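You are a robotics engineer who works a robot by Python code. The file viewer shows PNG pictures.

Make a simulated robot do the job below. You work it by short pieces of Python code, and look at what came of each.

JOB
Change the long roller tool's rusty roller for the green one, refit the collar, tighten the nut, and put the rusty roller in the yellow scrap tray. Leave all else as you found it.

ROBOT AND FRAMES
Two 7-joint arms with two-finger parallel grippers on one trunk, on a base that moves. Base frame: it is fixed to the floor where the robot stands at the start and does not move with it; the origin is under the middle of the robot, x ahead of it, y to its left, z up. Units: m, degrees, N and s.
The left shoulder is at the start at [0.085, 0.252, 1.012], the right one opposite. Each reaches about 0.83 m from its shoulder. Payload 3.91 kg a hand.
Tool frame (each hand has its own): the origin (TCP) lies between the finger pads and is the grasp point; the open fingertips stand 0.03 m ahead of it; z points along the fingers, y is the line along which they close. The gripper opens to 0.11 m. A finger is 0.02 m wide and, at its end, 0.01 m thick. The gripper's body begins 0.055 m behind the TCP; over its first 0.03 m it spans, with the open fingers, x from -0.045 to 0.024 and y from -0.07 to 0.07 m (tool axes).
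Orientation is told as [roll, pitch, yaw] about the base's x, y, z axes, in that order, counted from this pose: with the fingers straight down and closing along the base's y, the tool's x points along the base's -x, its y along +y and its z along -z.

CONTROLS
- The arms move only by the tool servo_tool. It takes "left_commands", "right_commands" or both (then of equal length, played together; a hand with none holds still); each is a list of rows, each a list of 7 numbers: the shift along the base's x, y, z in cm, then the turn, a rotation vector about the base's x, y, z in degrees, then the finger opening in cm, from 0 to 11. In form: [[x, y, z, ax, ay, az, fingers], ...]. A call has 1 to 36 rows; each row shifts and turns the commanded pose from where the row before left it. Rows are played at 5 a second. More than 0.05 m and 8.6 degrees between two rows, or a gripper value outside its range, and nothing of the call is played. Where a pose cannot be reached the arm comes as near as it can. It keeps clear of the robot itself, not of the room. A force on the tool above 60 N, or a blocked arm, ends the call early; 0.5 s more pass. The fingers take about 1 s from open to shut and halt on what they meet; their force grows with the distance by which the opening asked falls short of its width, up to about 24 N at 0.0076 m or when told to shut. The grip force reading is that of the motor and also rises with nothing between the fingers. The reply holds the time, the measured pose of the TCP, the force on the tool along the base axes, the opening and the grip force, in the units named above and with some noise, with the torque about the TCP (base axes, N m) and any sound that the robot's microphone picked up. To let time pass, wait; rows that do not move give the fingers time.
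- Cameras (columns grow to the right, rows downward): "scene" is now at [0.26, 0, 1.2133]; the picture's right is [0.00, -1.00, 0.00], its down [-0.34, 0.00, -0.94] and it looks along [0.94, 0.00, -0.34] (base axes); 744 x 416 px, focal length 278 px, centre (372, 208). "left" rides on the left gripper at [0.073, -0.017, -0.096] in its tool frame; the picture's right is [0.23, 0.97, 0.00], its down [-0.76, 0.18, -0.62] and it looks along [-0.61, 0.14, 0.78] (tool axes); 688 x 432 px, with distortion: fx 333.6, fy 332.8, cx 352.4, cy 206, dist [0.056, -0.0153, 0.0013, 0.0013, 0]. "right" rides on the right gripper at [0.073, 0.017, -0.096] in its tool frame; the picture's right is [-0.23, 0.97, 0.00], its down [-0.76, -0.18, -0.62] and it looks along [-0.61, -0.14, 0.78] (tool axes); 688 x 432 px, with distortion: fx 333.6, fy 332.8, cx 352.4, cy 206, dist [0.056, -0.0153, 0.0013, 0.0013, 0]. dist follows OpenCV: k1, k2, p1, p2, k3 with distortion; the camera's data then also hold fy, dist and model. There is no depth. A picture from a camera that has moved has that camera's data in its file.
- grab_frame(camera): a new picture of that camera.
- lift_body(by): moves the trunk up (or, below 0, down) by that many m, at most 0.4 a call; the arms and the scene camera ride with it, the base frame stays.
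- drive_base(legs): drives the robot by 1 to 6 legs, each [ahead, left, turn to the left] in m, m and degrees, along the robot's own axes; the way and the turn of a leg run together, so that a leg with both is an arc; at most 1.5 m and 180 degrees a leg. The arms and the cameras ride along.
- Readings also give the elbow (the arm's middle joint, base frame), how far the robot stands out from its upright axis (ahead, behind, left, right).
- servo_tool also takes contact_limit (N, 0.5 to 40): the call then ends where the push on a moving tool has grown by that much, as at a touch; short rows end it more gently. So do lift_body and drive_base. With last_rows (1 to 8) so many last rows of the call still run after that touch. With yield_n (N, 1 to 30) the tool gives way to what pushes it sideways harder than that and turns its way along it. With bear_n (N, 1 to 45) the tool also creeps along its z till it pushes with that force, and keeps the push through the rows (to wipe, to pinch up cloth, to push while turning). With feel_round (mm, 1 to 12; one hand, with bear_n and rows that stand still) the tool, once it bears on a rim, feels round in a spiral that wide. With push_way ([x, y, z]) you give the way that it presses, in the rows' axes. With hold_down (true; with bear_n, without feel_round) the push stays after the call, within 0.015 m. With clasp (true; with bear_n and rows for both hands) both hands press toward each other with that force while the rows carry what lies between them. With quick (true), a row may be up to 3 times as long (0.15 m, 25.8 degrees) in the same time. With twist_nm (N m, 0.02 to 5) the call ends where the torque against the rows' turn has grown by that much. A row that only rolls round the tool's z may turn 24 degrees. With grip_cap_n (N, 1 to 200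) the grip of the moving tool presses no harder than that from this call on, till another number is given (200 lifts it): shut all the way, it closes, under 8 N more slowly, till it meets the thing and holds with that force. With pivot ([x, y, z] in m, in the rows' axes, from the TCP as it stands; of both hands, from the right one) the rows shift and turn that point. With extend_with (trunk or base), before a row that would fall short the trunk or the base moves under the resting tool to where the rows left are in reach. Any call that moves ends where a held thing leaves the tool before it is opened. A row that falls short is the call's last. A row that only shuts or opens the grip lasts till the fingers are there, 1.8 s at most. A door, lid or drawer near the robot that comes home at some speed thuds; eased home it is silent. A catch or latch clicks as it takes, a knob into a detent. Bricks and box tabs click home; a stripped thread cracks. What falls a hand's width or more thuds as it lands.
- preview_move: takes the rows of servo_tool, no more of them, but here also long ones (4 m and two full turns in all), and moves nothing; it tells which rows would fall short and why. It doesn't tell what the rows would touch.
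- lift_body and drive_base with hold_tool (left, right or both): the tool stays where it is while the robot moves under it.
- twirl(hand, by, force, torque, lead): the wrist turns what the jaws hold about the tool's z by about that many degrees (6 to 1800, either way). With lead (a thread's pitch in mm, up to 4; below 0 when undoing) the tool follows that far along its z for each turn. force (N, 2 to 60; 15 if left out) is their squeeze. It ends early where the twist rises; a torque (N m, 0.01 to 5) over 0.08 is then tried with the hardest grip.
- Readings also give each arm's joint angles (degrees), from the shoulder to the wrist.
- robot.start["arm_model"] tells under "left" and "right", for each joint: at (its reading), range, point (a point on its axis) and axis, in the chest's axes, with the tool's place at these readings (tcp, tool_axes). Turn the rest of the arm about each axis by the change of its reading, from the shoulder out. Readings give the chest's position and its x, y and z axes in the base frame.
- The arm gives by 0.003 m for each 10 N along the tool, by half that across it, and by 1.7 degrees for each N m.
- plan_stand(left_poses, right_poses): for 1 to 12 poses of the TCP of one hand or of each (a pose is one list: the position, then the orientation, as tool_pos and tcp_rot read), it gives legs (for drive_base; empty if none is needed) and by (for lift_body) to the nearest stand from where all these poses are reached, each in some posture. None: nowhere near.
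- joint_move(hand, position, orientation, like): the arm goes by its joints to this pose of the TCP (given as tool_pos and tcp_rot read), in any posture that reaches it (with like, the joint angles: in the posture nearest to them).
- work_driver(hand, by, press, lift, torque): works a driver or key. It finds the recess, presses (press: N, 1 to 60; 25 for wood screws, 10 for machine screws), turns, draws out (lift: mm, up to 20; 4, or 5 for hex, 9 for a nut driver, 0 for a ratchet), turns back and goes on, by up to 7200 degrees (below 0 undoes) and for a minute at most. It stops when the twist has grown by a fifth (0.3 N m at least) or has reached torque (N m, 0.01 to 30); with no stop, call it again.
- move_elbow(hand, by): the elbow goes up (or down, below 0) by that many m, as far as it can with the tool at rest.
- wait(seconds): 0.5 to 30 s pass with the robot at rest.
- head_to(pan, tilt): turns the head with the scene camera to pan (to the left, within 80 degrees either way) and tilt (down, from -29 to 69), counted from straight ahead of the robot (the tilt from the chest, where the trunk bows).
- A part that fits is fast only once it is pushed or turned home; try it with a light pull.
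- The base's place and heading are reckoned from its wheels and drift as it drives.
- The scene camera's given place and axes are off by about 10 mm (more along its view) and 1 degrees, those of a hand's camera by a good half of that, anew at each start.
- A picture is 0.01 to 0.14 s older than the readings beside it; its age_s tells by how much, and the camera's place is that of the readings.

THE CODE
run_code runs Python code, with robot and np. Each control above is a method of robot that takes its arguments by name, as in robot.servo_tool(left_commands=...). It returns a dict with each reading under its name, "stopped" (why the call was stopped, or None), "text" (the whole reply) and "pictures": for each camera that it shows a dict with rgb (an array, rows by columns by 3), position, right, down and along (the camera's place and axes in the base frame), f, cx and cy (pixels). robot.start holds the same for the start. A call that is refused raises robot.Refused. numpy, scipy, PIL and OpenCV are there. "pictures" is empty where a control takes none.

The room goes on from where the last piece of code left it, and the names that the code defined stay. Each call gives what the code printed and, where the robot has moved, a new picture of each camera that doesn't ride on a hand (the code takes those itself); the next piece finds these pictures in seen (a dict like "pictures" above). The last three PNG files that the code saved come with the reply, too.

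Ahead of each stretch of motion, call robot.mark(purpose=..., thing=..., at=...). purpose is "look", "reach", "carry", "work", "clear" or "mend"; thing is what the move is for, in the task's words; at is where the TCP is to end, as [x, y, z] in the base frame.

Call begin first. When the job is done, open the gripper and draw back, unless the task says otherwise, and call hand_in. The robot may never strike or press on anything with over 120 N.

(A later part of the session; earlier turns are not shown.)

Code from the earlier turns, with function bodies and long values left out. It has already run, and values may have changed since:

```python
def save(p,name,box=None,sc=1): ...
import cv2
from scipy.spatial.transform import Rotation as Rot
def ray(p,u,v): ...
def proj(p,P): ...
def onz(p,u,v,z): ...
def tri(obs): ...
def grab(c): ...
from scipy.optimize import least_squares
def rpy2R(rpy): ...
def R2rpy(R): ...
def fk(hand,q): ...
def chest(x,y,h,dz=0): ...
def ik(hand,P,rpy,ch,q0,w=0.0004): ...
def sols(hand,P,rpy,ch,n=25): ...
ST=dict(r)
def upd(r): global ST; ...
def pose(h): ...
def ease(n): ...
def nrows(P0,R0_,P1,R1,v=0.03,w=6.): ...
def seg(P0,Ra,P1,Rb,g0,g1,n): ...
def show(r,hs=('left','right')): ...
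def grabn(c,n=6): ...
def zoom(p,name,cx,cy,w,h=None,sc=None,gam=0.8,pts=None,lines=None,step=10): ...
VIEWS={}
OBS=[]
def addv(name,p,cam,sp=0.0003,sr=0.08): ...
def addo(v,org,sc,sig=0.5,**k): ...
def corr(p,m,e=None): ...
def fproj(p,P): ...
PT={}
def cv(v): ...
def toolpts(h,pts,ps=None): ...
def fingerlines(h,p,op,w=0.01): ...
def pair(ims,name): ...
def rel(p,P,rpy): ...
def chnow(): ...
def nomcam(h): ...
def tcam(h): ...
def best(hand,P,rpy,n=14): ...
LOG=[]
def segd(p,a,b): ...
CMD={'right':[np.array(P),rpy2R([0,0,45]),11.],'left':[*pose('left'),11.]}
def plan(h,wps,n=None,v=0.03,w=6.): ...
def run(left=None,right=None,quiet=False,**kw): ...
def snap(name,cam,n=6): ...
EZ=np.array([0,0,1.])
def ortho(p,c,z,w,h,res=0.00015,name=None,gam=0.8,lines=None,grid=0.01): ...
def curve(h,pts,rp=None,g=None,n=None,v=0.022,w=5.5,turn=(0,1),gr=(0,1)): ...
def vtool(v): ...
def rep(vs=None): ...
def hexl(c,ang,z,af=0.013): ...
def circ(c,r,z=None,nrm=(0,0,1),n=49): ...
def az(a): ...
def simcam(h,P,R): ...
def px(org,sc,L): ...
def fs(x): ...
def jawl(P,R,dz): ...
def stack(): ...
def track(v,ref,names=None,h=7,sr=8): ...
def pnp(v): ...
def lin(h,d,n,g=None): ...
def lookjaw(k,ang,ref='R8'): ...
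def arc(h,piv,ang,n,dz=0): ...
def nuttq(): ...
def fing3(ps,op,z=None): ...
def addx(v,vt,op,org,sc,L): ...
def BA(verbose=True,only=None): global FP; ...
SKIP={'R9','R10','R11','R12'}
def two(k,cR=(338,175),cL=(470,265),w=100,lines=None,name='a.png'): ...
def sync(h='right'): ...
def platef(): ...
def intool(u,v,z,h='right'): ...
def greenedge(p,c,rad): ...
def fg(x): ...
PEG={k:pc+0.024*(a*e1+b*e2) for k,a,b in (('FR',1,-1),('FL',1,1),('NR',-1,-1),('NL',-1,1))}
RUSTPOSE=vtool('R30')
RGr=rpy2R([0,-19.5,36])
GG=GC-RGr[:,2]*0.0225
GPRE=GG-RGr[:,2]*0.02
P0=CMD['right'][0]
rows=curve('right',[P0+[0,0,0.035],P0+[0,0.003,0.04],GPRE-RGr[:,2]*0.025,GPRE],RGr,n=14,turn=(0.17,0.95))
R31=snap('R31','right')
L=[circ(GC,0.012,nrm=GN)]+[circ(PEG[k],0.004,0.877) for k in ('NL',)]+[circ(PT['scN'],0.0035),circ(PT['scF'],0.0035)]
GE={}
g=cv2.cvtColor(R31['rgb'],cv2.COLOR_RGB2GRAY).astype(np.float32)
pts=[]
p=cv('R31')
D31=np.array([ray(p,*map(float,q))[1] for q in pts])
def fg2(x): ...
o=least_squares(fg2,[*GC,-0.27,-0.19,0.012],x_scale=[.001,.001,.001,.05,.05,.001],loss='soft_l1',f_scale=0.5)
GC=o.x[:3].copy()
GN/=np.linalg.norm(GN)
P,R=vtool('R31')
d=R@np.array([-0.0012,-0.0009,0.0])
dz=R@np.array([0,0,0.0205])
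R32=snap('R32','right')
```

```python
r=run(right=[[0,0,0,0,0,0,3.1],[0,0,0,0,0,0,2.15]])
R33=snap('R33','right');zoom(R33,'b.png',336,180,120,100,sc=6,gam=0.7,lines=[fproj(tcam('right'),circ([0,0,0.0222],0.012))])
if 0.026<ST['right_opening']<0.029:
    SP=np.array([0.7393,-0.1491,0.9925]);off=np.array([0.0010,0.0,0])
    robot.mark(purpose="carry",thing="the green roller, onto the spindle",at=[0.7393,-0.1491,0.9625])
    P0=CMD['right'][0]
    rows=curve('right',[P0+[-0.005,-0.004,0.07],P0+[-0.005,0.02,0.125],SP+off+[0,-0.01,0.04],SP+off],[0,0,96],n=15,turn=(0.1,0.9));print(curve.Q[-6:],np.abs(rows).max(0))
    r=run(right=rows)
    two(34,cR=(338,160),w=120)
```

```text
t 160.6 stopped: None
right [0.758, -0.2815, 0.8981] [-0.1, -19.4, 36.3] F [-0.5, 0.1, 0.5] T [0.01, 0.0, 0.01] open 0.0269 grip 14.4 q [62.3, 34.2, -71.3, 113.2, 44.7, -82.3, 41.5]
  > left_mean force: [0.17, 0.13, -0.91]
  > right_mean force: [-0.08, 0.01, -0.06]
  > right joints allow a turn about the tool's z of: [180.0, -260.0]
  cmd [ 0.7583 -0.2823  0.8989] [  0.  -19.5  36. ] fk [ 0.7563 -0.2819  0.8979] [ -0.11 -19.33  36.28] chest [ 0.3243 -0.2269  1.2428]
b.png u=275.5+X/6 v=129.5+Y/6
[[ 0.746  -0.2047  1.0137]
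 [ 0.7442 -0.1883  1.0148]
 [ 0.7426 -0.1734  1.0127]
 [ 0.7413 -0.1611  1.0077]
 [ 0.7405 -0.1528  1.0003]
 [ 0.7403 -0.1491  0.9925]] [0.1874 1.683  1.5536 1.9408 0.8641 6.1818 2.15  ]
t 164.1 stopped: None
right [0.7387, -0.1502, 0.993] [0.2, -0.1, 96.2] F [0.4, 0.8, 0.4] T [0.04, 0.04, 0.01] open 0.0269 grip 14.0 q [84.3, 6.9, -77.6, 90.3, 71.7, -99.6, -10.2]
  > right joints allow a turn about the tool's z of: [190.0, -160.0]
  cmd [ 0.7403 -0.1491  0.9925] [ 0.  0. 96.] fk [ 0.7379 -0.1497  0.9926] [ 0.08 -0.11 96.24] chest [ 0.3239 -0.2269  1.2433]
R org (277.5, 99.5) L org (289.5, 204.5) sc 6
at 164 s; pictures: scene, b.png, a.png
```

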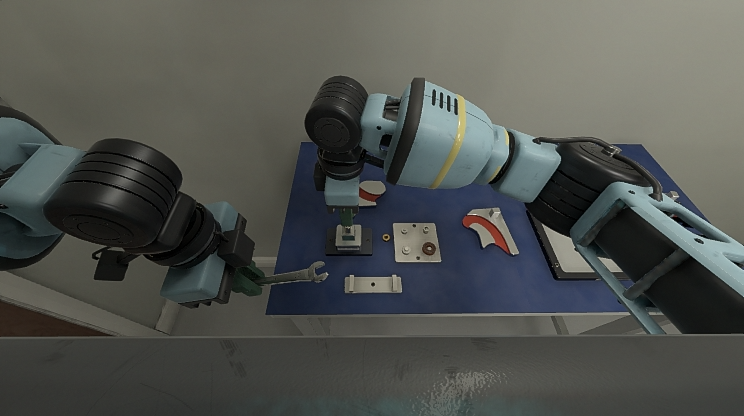

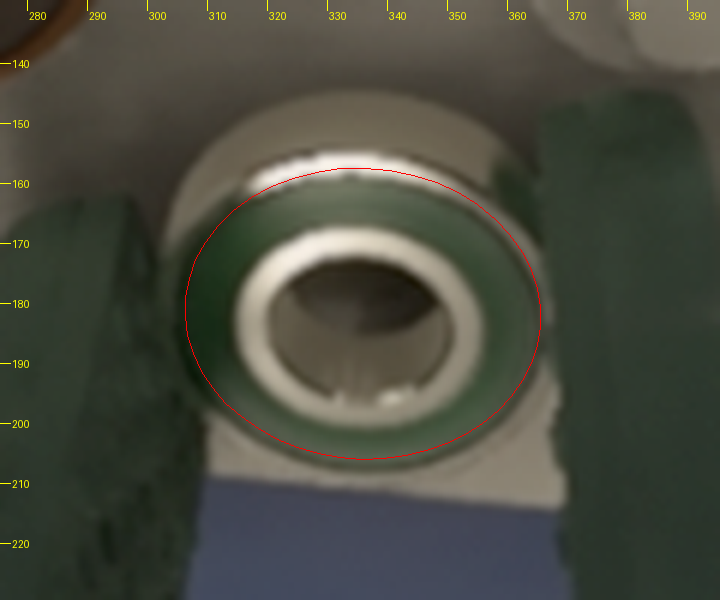

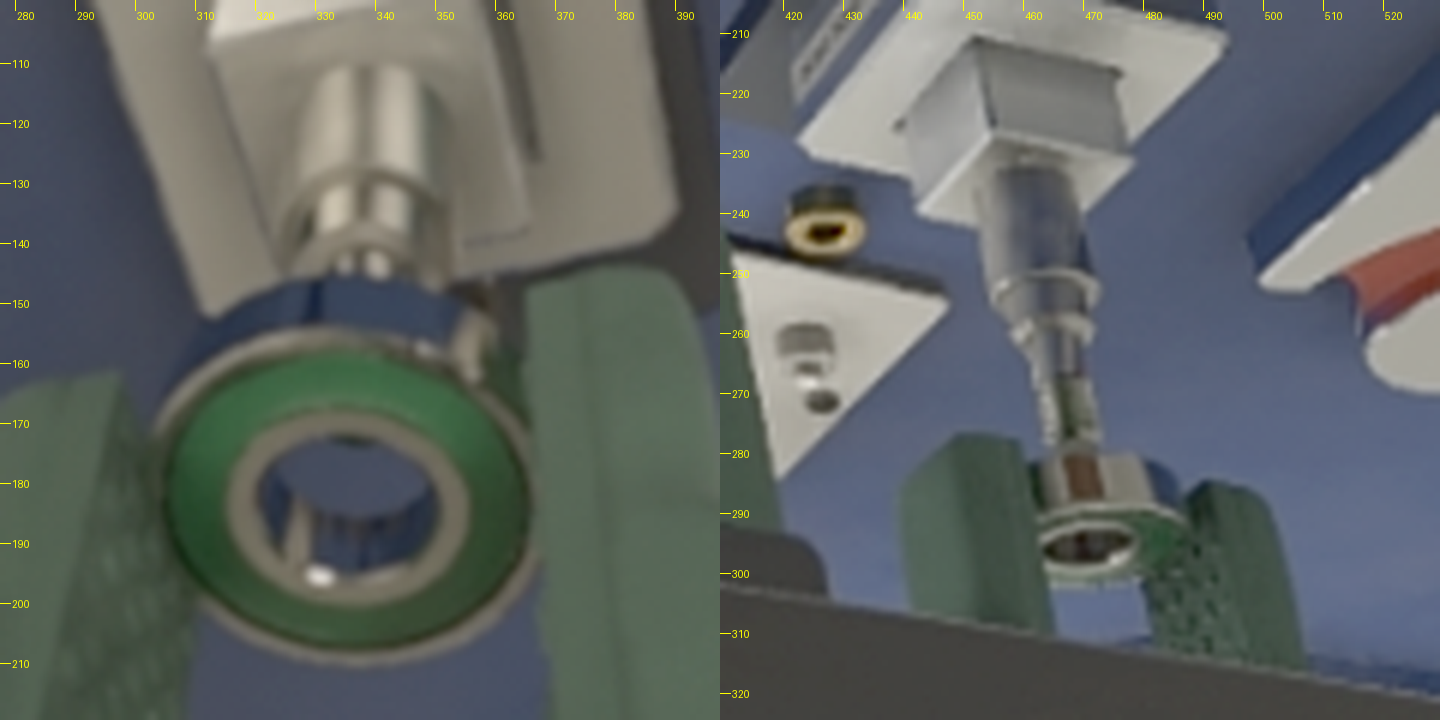

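```python
nm=['hR','bLF2','bLF','bLN2','bLN']
track('R34','R13',nm);pnp('R34');rep(['R34']);P,R=vtool('R34')
gt=intool(335.6,184.0,0.0207);b=P+R@(gt+[0,0,0.008]);print(gt,b)
d=np.r_[0.7393,-0.1491,0.9435]-b;print(d)
r=run(right=lin('right',[d[0],d[1],-0.005],1)+lin('right',[0,0,d[2]+0.005],3),contact_limit=3)
two(35)
```

```text
R34 {'hR': (0.1, -0.1), 'bLF2': (-0.7, 0.6), 'bLF': (-0.9, 0.7), 'bLN2': (-1.1, 1.0), 'bLN': (-1.0, 1.0)}
R34 pnp [ 0.1 -0.5  0. ] [-0.06 -0.   -0.03] res 1.2
R34 [ 0.7394 -0.1507  0.9929] [ 0.14 -0.11 96.17] ('read', [-0.7, 0.5, 0.1]) ('fk', [-1.5, 1.0, -0.4]) ('cmd', [0.9, 1.6, -0.4])
[0.0006 0.     0.0207] [ 0.7394 -0.1513  0.9642]
[-0.0001  0.0022 -0.0207]
t 165.3 stopped: None
right [0.7402, -0.1474, 0.9718] [0.2, -0.1, 96.2] F [-0.6, 0.0, -0.1] T [-0.02, 0.03, 0.04] open 0.0269 grip 14.3 q [82.5, 6.6, -78.9, 89.0, 69.8, -97.7, -10.9]
  > right joints allow a turn about the tool's z of: [190.0, -160.0]
  cmd [ 0.7402 -0.1469  0.9718] [ 0.  0. 96.] fk [ 0.7382 -0.1475  0.9708] [ 0.11 -0.13 96.14] chest [ 0.3239 -0.227   1.2432]
R org (287.5, 124.5) L org (319.5, 214.5) sc 7
at 165 s; pictures: scene, a.png
```

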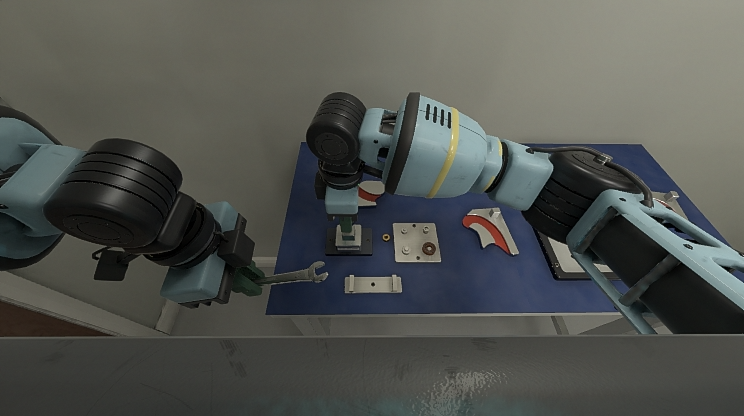

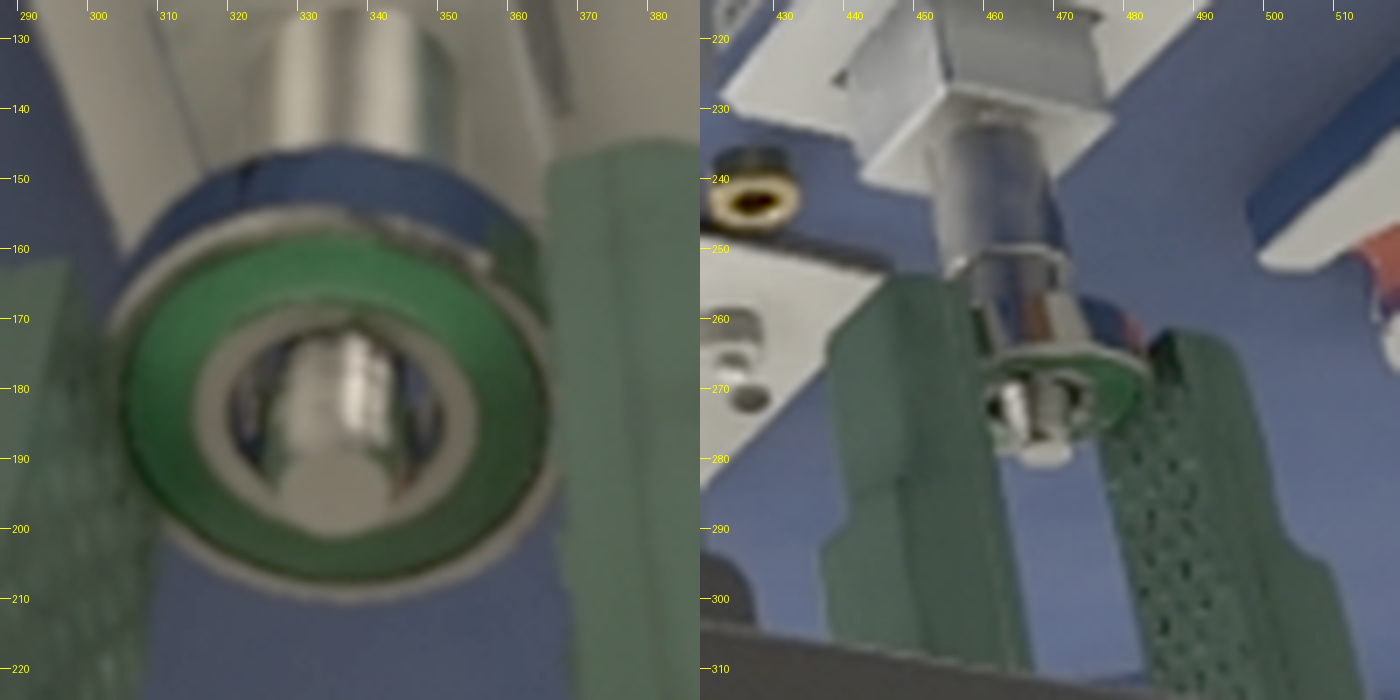

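```python
print(intool(335.2,195.0,0.0145))
r=run(right=lin('right',[0,0,-0.013],7),contact_limit=5)
sync();CMD['right'][1]=rpy2R([0.1,-0.1,96.2]);CMD['right'][2]=2.15
two(36)
```

```text
[-0.0002 -0.0001  0.0145]
t 166.7 stopped: stopped in row 5 (right hand): the force on the tool changed by as much as was asked; the commanded pose now lies on the row's line, as far along as the tool got
right [0.7395, -0.1471, 0.9678] [0.2, -0.1, 96.2] F [0.5, -0.6, -0.4] T [0.0, -0.04, 0.02] open 0.0269 grip 14.2 q [82.3, 6.4, -79.1, 88.7, 69.5, -97.5, -11.0]
  > right joints allow a turn about the tool's z of: [190.0, -160.0]
  > stopped in row 5 (right hand): the force on the tool changed by as much as was asked; the commanded pose now lies on the row's line, as far along as the tool got
  cmd [ 0.7395 -0.1471  0.9678] [ 0.2 -0.1 96.2] fk [ 0.738  -0.1465  0.9681] [ 0.06 -0.06 96.18] chest [ 0.3238 -0.227   1.2432]
  now [ 0.7388 -0.1468  0.968 ] fk [ 0.738  -0.1465  0.9681]
R org (287.5, 124.5) L org (319.5, 214.5) sc 7
at 167 s; pictures: scene, a.png
```

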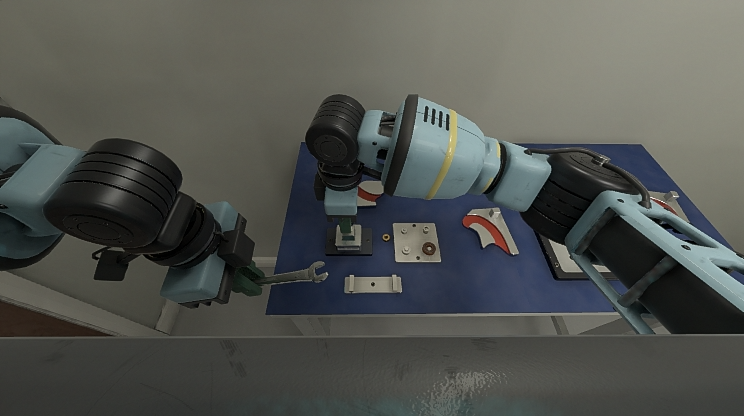

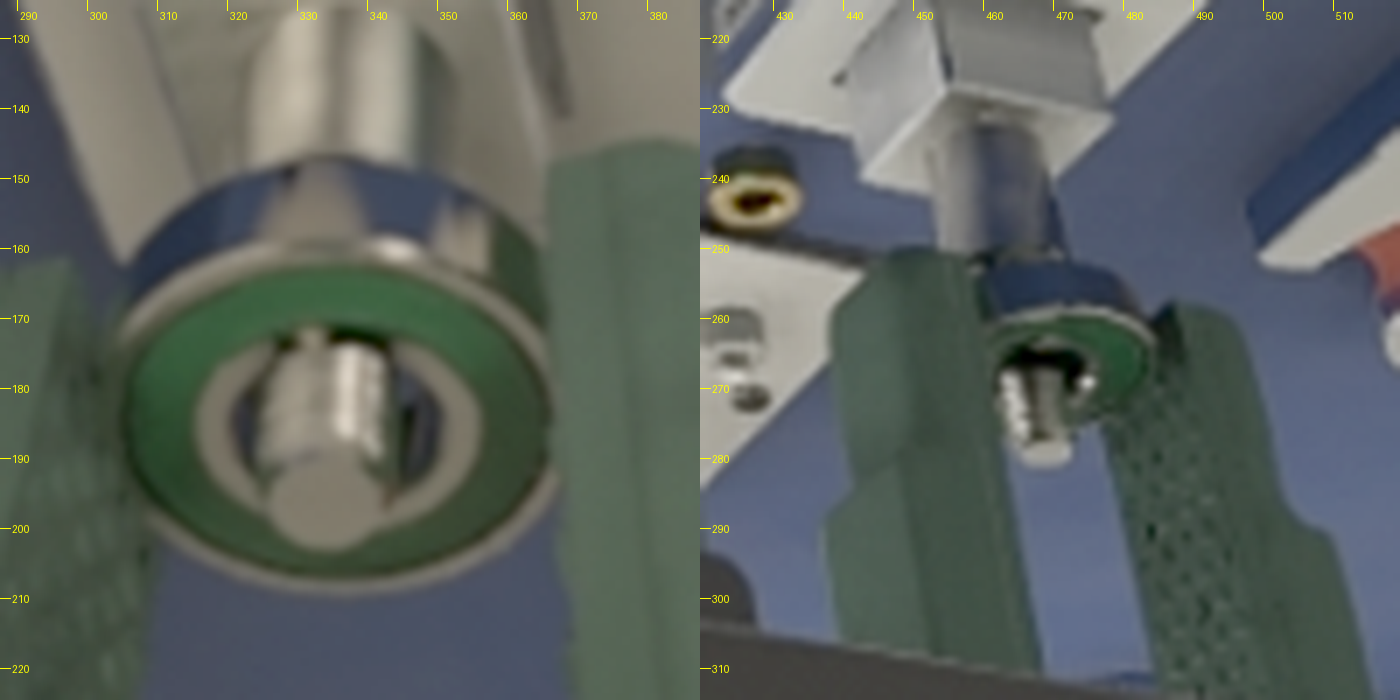

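```python
def trackp(v,ref,names,h=7,sr=6):
    """as track, but searching round the predicted place"""
    A=cv2.cvtColor(VIEWS[ref]['p']['rgb'],cv2.COLOR_RGB2GRAY).astype(np.float32);B=cv2.cvtColor(VIEWS[v]['p']['rgb'],cv2.COLOR_RGB2GRAY).astype(np.float32);out={}
    for o in [o for o in OBS if o[0]==ref and o[1] in names]:
        u,w=map(float,fproj(cv(v),PT[o[1]])[0])
        T=cv2.getRectSubPix(A,(2*h+1,)*2,(o[2],o[3]));S_=cv2.getRectSubPix(B,(2*(h+sr)+1,)*2,(u,w))
        m=cv2.matchTemplate(S_,T,cv2.TM_CCOEFF_NORMED);i,j=np.unravel_index(m.argmax(),m.shape)
        if m.max()>0.75 and 0<i<2*sr and 0<j<2*sr:
            dj=0.5*(m[i,j-1]-m[i,j+1])/(m[i,j-1]-2*m[i,j]+m[i,j+1]);di=0.5*(m[i-1,j]-m[i+1,j])/(m[i-1,j]-2*m[i,j]+m[i+1,j])
            addo(v,(0,0),1,**{o[1]:(u+j+dj-sr,w+i+di-sr)});out[o[1]]=round(float(m.max()),2)
    print(v,out);pnp(v);SKIP.add(v)
def loc(k): trackp('R%d'%k,'R13',nm);trackp('L%d'%k,'L13',['hL','scF'],h=5)
def fitgreen(k,Lpts=None):
    p=cv('R%d'%k);P,R=vtool('R%d'%k);e=greenedge(p,(335.6,184),28);e=e[np.abs(e[:,0]-335.6)<26]
    S=[(p,np.array([ray(p,*map(float,q))[1] for q in e]))]
    if Lpts: q_=cv('L%d'%k);S.append((q_,np.array([ray(q_,*q)[1] for q in Lpts])))
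    def f(x):
        n=np.array([x[3],x[4],1.]);n/=np.linalg.norm(n);res=[]
        for p_,D in S:
            t=((x[:3]-p_['position'])@n)/(D@n);res+=list((np.linalg.norm(p_['position']+D*t[:,None]-x[:3],axis=1)-0.01205)*2400)
        return np.r_[res,(R[:,1]@n)*200,(R[:,2]@(x[:3]-P)-0.021)*2000]
    o=least_squares(f,[*(P+R@[0,0,0.021]),0,0],x_scale=[.001,.001,.001,.05,.05],loss='soft_l1',f_scale=0.5)
    n=np.array([o.x[3],o.x[4],1]);n/=np.linalg.norm(n);print(k,'centre',o.x[:3],'in tool',R.T@(o.x[:3]-P),'n',n,'tilt',np.degrees(np.arccos(n[2])),'rms',np.sqrt((o.fun**2).mean()));return o.x[:3],n
for k in (27,35,36): loc(k)
rep(['R27','R35','R36'])
c35,n35=fitgreen(35);c36,n36=fitgreen(36)
print('tip',tri([(cv('R35'),335.2,195.0),(cv('L35'),468.8,279.3)]),tri([(cv('R36'),334.2,196.4),(cv('L36'),468.8,279.3)]),tri([(cv('R27'),335,210.7),(cv('L27'),468.5,279.5)]))
L=[circ(c36,0.012,nrm=n36),circ(c36,0.006,nrm=n36),circ(c36-0.008*n36,0.0135,nrm=n36)]
pair([zoom(cv('R36'),None,338,180,90,90,8,gam=0.6,lines=[fproj(cv('R36'),l) for l in L]),zoom(cv('L36'),None,468,265,48,48,15,gam=0.6,lines=[fproj(cv('L36'),l) for l in L])],'a.png')
L=[circ(c35,0.012,nrm=n35),circ(c35,0.006,nrm=n35),circ(c35-0.008*n35,0.0135,nrm=n35)]
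pair([zoom(cv('R35'),None,338,180,90,90,8,gam=0.6,lines=[fproj(cv('R35'),l) for l in L]),zoom(cv('L35'),None,468,265,48,48,15,gam=0.6,lines=[fproj(cv('L35'),l) for l in L])],'b.png')
zoom(R31,'c.png',625,280,120,130,sc=8,gam=0.6)
```

```text
R27 {'bLF2': 0.98, 'bLF': 0.97, 'bLN2': 0.97, 'bLN': 0.99}
R27 pnp [-0.8 -1.1  0.4] [-0.09  0.1   0.04] res 1.6
L27 {'hL': 0.94, 'scF': 0.92}
L27 pnp [0.4 0.  0. ] [ 0.06 -0.04  0.05] res 0.6
R35 {'bLF2': 0.99, 'bLF': 0.98, 'bLN2': 0.98, 'bLN': 1.0}
R35 pnp [-0.1 -0.8  0.2] [-0.08  0.04  0.01] res 1.3
L35 {'hL': 0.92, 'scF': 0.87}
L35 pnp [0.4 0.  0. ] [ 0.06 -0.04  0.05] res 0.6
R36 {'bLF2': 0.99, 'bLF': 0.98, 'bLN2': 0.97, 'bLN': 0.99}
R36 pnp [-0.4 -1.1 -0. ] [-0.11  0.04  0.03] res 1.2
L36 {'hL': 0.84, 'scF': 0.88}
L36 pnp [0.4 0.  0.1] [ 0.06 -0.05  0.04] res 0.7
R27 [ 0.7391 -0.1494  0.9619] [-0.15  0.05 95.75] ('read', [1.2, 1.4, 0.5]) ('fk', [-0.8, 0.5, 0.7]) ('cmd', [-0.4, 1.1, 0.9])
R35 [ 0.739  -0.1484  0.9706] [ 0.12 -0.04 96.19] ('read', [1.2, 1.0, 1.2]) ('fk', [-0.8, 0.9, 0.2]) ('cmd', [1.2, 1.5, 1.2])
R36 [ 0.7394 -0.1474  0.9688] [ 0.08  0.04 96.1 ] ('read', [0.1, 0.3, -1.0]) ('fk', [-1.4, 0.9, -0.7]) ('cmd', [-0.6, 0.6, -0.8])
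35 centre [ 0.7392 -0.1487  0.9496] in tool [ 0.0003 -0.0002  0.021 ] n [ 0.0053 -0.0196  0.9998] tilt 1.1620391079825738 rms 0.36254773642068394
36 centre [ 0.7396 -0.1467  0.9478] in tool [-0.0007 -0.0003  0.021 ] n [-0.0098  0.1161  0.9932] tilt 6.689312820959526 rms 0.27476741338063754
tip (array([ 0.7392, -0.1491,  0.9576]), [0.0004, 0.0004]) (array([ 0.7395, -0.1492,  0.9578]), [0.0, 0.0]) (array([ 0.7392, -0.1494,  0.9575]), [0.0003, 0.0003])
c.png u=564.5+X/8 v=214.5+Y/8
at 167 s; pictures: a.png, b.png, c.png
```

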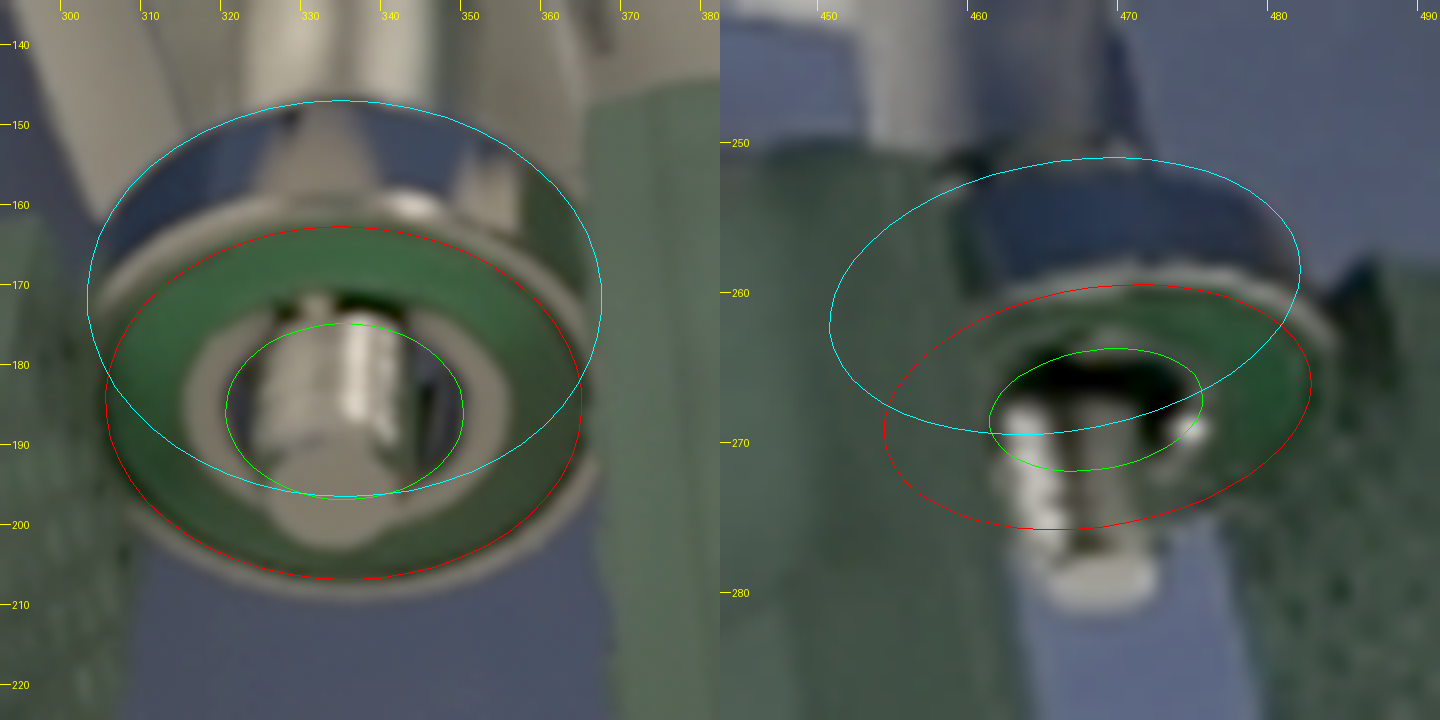

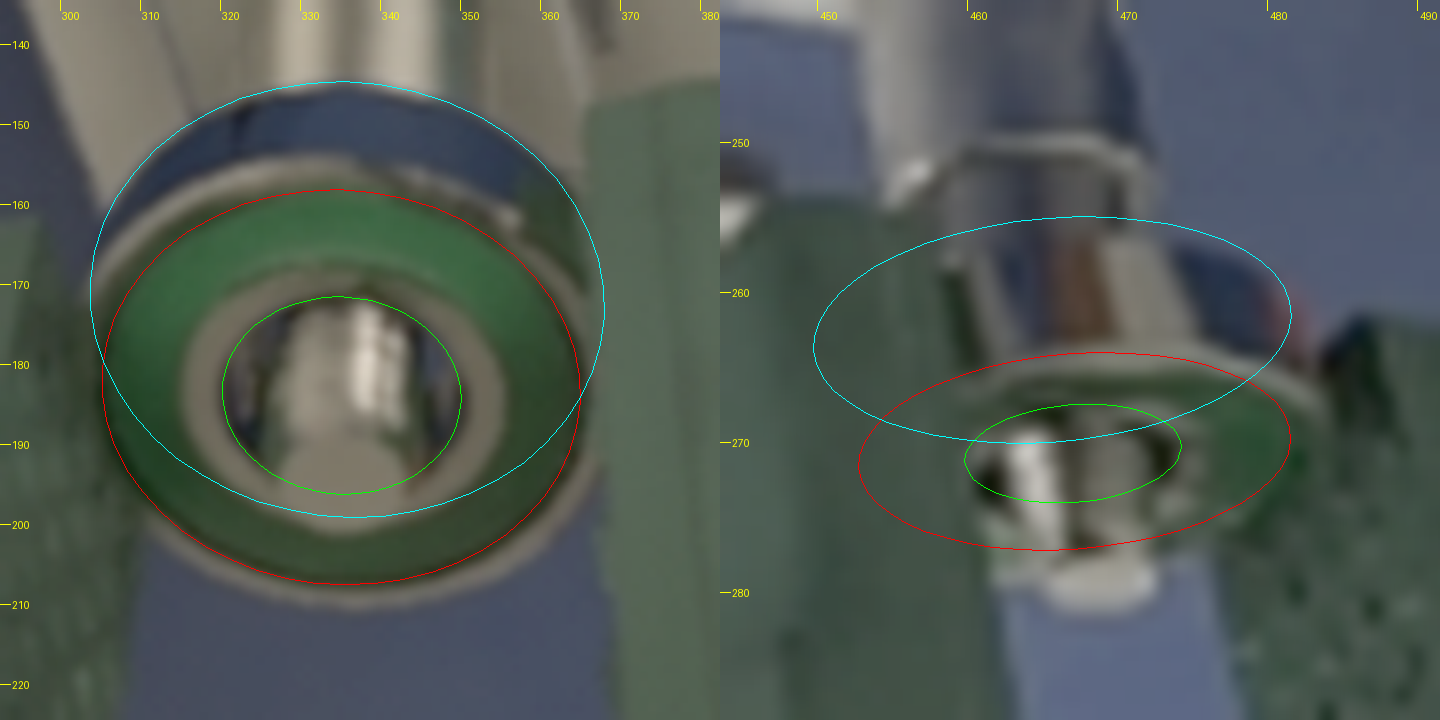

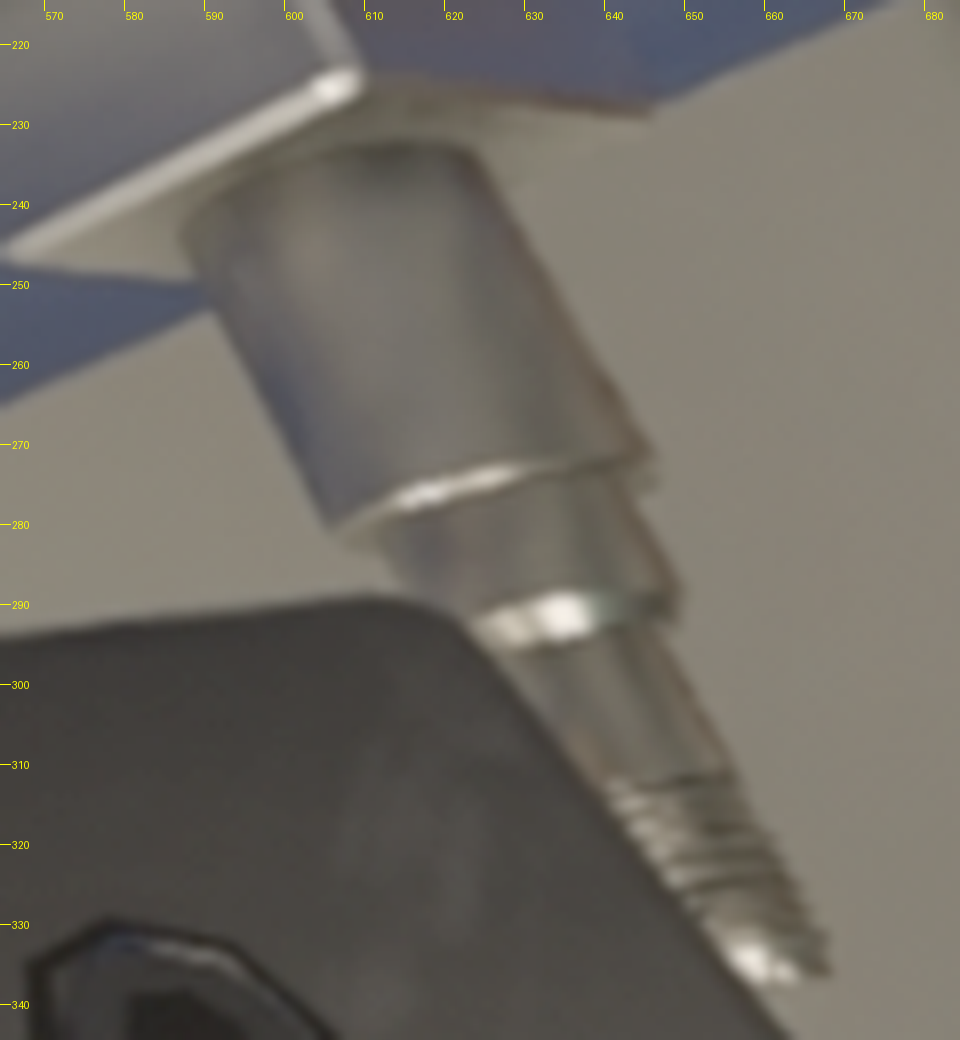

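```python
P,R=vtool('R36');bc=c36-0.008*n36
ax=np.cross(n36,EZ);Rc=Rot.from_rotvec(ax/np.linalg.norm(ax)*np.arccos(n36[2])).as_matrix()
tgt=np.array([0.7393,-0.1492,0.9402]);Pn=tgt+Rc@(P-bc);print(Pn-P)
robot.mark(purpose="mend",thing="the green roller: level it over its seat",at=(Pn-[0,0,0.008]).tolist())
r=run(right=curve('right',[CMD['right'][0]+Pn-P],Rc@CMD['right'][1],n=4))
two(37);loc(37);rep(['R37']);c37,n37=fitgreen(37)
```

```text
[-0.0001 -0.0049  0.0002]
t 167.9 stopped: None
right [0.7412, -0.1513, 0.9693] [0.0, -6.8, 96.2] F [0.3, 0.3, -0.3] T [0.01, 0.03, -0.02] open 0.0269 grip 14.3 q [79.9, 10.6, -76.5, 92.9, 69.3, -92.8, -12.0]
  > right joints allow a turn about the tool's z of: [200.0, -160.0]
  cmd [ 0.7387 -0.1517  0.9681] [-0.06 -6.79 96.21] fk [ 0.7388 -0.1516  0.9679] [ 0.01 -6.86 96.11] chest [ 0.3239 -0.227   1.2432]
R org (287.5, 124.5) L org (319.5, 214.5) sc 7
R37 {'bLF2': 0.96, 'bLF': 0.91, 'bLN2': 0.97, 'bLN': 1.0}
R37 pnp [-0.7 -0.3 -0.1] [-0.03  0.04  0.02] res 1.6
L37 {'hL': 0.87, 'scF': 0.9}
L37 pnp [0.4 0.  0.1] [ 0.05 -0.04  0.05] res 0.6
R37 [ 0.7403 -0.153   0.9691] [ 0.04 -6.74 96.09] ('read', [0.9, 1.7, 0.2]) ('fk', [-1.5, 1.4, -1.2]) ('cmd', [-1.6, 1.3, -0.9])
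37 centre [ 0.7403 -0.1499  0.9483] in tool [-0.0007 -0.0004  0.021 ] n [ 0.0022 -0.0019  1.    ] tilt 0.16630722451417185 rms 1.4003773434095959
at 168 s; pictures: scene, a.png
```

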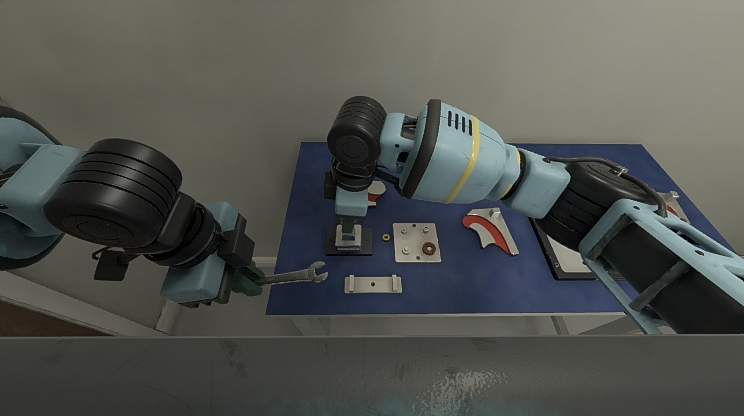

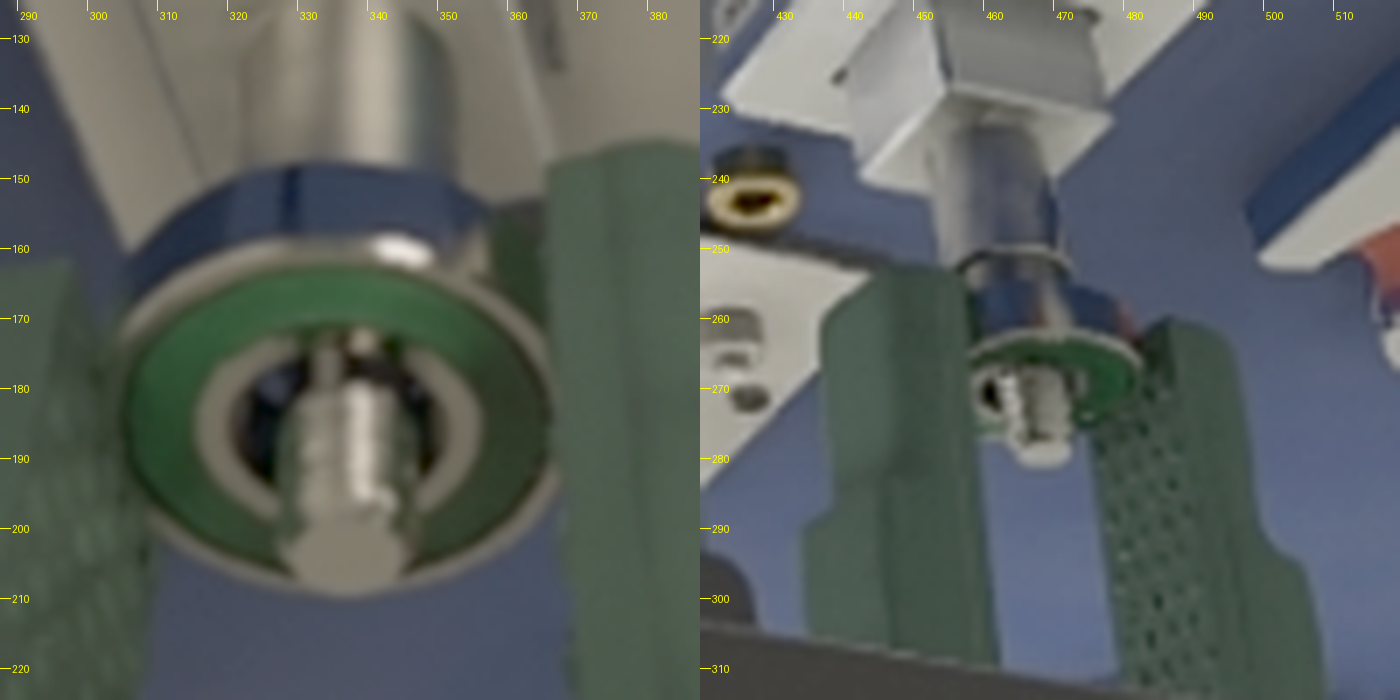

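```python
tip=onz(cv('R37'),337.0,203.5,0.9576);print(tip,tip-c37)
d=tip-c37
robot.mark(purpose="carry",thing="the green roller, onto its seat",at=(CMD['right'][0]-[0,0,0.008]).tolist())
r=run(right=lin('right',[d[0],d[1]*0.5,-0.001],1)+lin('right',[0,0,-0.008],8),contact_limit=3)
Rkeep=rpy2R([0,-6.8,96.2])
if r['stopped']: sync();CMD['right'][1]=Rkeep;CMD['right'][2]=2.15
two(38);loc(38);rep(['R38']);c38,n38=fitgreen(38)
```

```text
[ 0.7398 -0.1493  0.9576] [-0.0005  0.0006  0.0093]
t 170.4 stopped: stopped in row 9 (right hand): the force on the tool changed by as much as was asked; the commanded pose now lies on the row's line, as far along as the tool got
right [0.7391, -0.1516, 0.9586] [0.0, -6.8, 96.2] F [-0.2, -0.8, -0.6] T [-0.02, -0.01, 0.01] open 0.0269 grip 14.2 q [79.3, 10.4, -77.0, 92.4, 68.6, -92.2, -12.3]
  > right joints allow a turn about the tool's z of: [200.0, -160.0]
  > stopped in row 9 (right hand): the force on the tool changed by as much as was asked; the commanded pose now lies on the row's line, as far along as the tool got
  cmd [ 0.7391 -0.1516  0.9586] [-0.  -6.8 96.2] fk [ 0.7384 -0.1505  0.9602] [-0.03 -6.75 96.21] chest [ 0.3239 -0.227   1.2432]
  now [ 0.7388 -0.1511  0.9594] fk [ 0.7384 -0.1505  0.9602]
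R org (287.5, 124.5) L org (319.5, 214.5) sc 7
R38 {'bLF2': 0.97, 'bLF': 0.92, 'bLN2': 0.97, 'bLN': 0.99}
R38 pnp [-0.2 -0.2  0.3] [-0.01  0.02  0.03] res 3.4
L38 {'hL': 0.88, 'scF': 0.9}
L38 pnp [0.4 0.  0.1] [ 0.05 -0.04  0.04] res 0.6
R38 [ 0.7397 -0.1516  0.9607] [-0.02 -6.67 96.2 ] ('read', [-0.6, 0.0, -2.1]) ('fk', [-1.3, 1.1, -0.5]) ('cmd', [-1.0, 0.6, -1.3])
38 centre [ 0.7399 -0.1485  0.9398] in tool [-0.0007 -0.0006  0.0212] n [ 0.0014 -0.0151  0.9999] tilt 0.8712401348042891 rms 5.1669001087795605
at 170 s; pictures: scene, a.png
```

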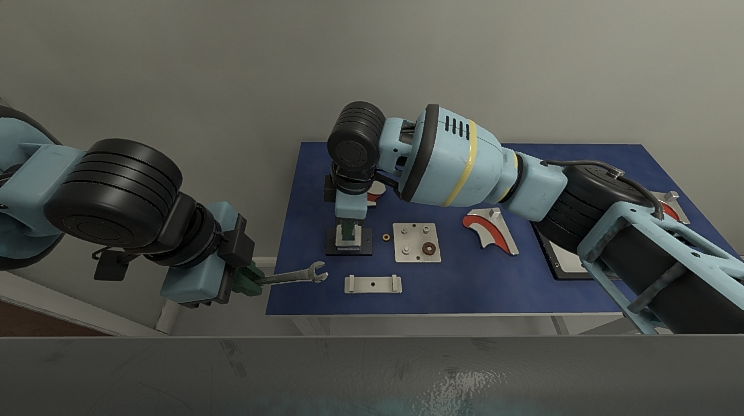

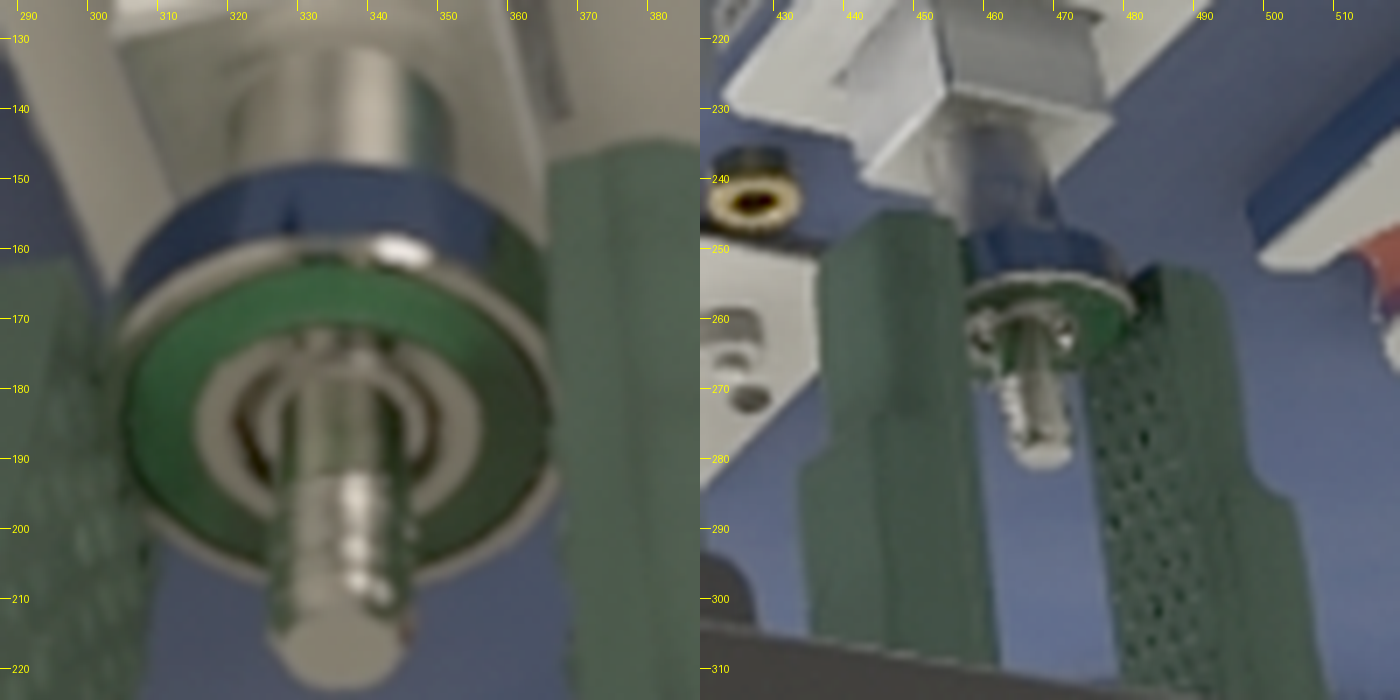

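```python
robot.mark(purpose="clear",thing="the green roller",at=(CMD['right'][0]+[0,0,0.03]).tolist())
r=run(right=[[0,0,0,0,0,0,3.8]])
CMD['right'][0]=vtool('R38')[0].copy();P0=CMD['right'][0]
COLPOSE=vtool('R24');CPk=COLPOSE[0]+[0,0,0.0008]
robot.mark(purpose="reach",thing="the collar",at=CPk.tolist())
rows=curve('right',[P0+[0,0,0.05],P0+[0,-0.03,0.06],CPk+[0,0,0.11],CPk+[0,0,0.06],CPk],[0,0,96],2.6,n=13,turn=(0.15,0.7),gr=(0.35,0.7));print(curve.Q)
r=run(right=rows)
two(39,cL=(455,255))
```

```text
t 170.9 stopped: None
right [0.7392, -0.1517, 0.9586] [0.0, -6.7, 96.2] F [0.3, -0.2, 0.4] T [-0.01, -0.02, -0.01] open 0.0382 grip 0.1 q [79.3, 10.4, -77.0, 92.4, 68.6, -92.2, -12.3]
  > left_mean force: [-0.04, -0.04, -0.7]
  > right_mean force: [0.49, -0.03, -0.11]
  > right joints allow a turn about the tool's z of: [200.0, -160.0]
  cmd [ 0.7388 -0.1511  0.9594] [-0.  -6.8 96.2] fk [ 0.7384 -0.1504  0.9602] [-0.03 -6.75 96.21] chest [ 0.3239 -0.2269  1.2432]
[[ 0.7397 -0.1516  0.9607]
 [ 0.7397 -0.1521  0.9697]
 [ 0.7398 -0.1543  0.9813]
 [ 0.7405 -0.1607  0.9939]
 [ 0.7427 -0.1738  1.0025]
 [ 0.7464 -0.1904  1.0014]
 [ 0.7503 -0.205   0.9917]
 [ 0.7535 -0.2155  0.977 ]
 [ 0.7556 -0.2219  0.9602]
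 [ 0.7568 -0.2253  0.9432]
 [ 0.7573 -0.2269  0.9273]
 [ 0.7576 -0.2275  0.9131]
 [ 0.7576 -0.2276  0.9012]
 [ 0.7576 -0.2277  0.8923]]
t 173.9 stopped: None
right [0.7571, -0.2274, 0.8916] [-0.1, 0.0, 95.8] F [0.1, 0.0, 0.0] T [0.0, -0.02, 0.0] open 0.0258 grip 0.1 q [74.5, 18.7, -80.8, 93.1, 63.4, -91.0, -17.6]
  > right joints allow a turn about the tool's z of: [210.0, -160.0]
  cmd [ 0.7576 -0.2277  0.8923] [ 0.  0. 96.] fk [ 0.7552 -0.2274  0.8917] [-0.06  0.11 95.8 ] chest [ 0.3239 -0.227   1.2433]
R org (287.5, 124.5) L org (304.5, 204.5) sc 7
at 174 s; pictures: scene, a.png
```

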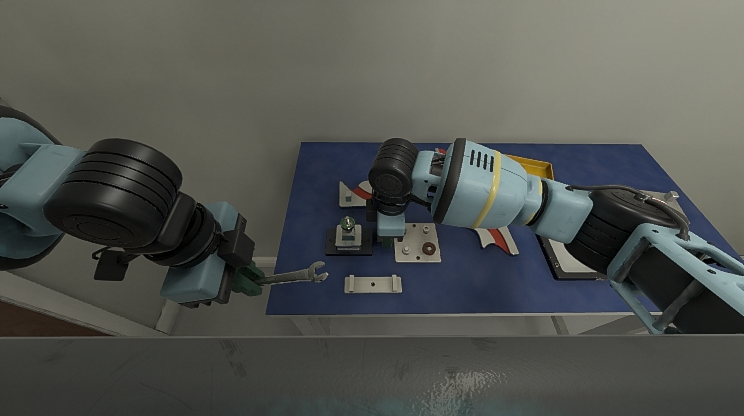

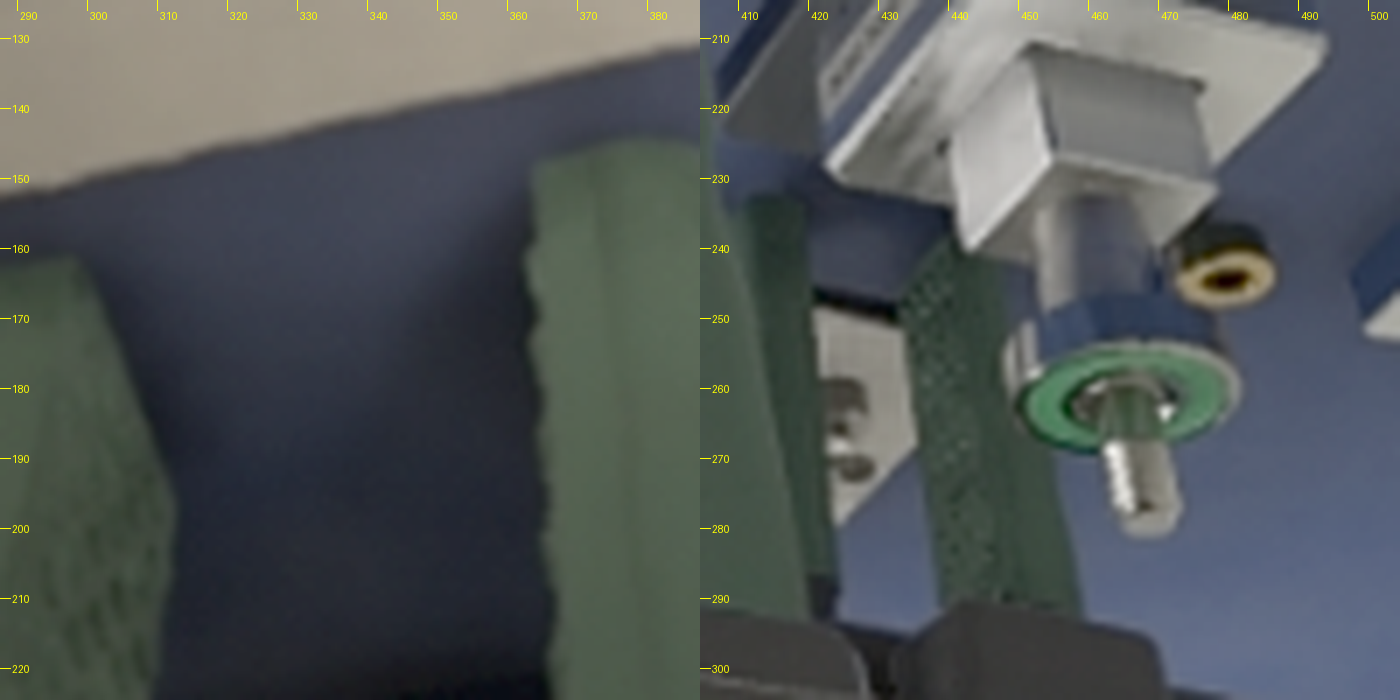

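```python
R39=VIEWS['R39']['p'];save(R39,'r.png',sc=2);S39=snap('S39','scene');zoom(S39,'a.png',390,230,160,110,sc=8)
print(LOG[-1]['text']);print(LOG[-2]['text'][-300:])
trackp('L39','L13',['hL','scF'],h=5);print(onz(cv('L39'),479.8,244.3,0.869),onz(cv('L38'),427,243.2,0.869))
```

```text
a.png u=309.5+X/8 v=174.5+Y/8
clock: 173.9
left_tool_pos: [0.581, -0.0344, 1.0205]
left_tcp_rot: [0.1, -11.8, -80.1]
left_contact_force: [0.2, 0.1, -0.7]
left_torque: [0.04, 0.02, 0.0]
left_opening: 0.0125
left_grip_force: 24.0
left_joint angles: [103.7, 55.0, -99.0, 143.3, 83.3, -72.8, 2.5]
left_elbow: [0.5032, 0.3039, 1.2377]
right_tool_pos: [0.7571, -0.2274, 0.8916]
right_tcp_rot: [-0.1, 0.0, 95.8]
right_contact_force: [0.1, 0.0, 0.0]
right_torque: [0.0, -0.02, 0.0]
right_opening: 0.0258
right_grip_force: 0.1
right_joint angles: [74.5, 18.7, -80.8, 93.1, 63.4, -91.0, -17.6]
right_elbow: [0.6693, -0.5216, 1.0913]
right joints allow a turn about the tool's z of: [210.0, -160.0]
trunk travel left (down, up): [-0.492, 0.023]
robot x, y, heading: [0.322, -0.229, 6.3]
stands out: [0.488, 0.28, 0.575, 0.396]
chest position: [0.3239, -0.227, 1.2433]
chest axes: [[0.9701, 0.1051, -0.2186], [-0.1077, 0.9942, 0.0], [0.2173, 0.0235, 0.9758]]
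head pan, tilt: [0.0, 54.1]
0.0, -160.0]
trunk travel left (down, up): [-0.492, 0.023]
robot x, y, heading: [0.322, -0.229, 6.3]
stands out: [0.479, 0.28, 0.575, 0.347]
chest position: [0.3239, -0.2269, 1.2432]
chest axes: [[0.9701, 0.1051, -0.2186], [-0.1077, 0.9942, 0.0], [0.2173, 0.0236, 0.9758]]
head pan, tilt: [0.0, 54.1]
L39 {'hL': 0.86}
L39 pnp [0.2 0.1 0.1] [ 0.01 -0.04  0.04] res 0.2
[ 0.8132 -0.2     0.869 ] [ 0.7567 -0.226   0.869 ]
at 174 s; pictures: r.png, a.png
```

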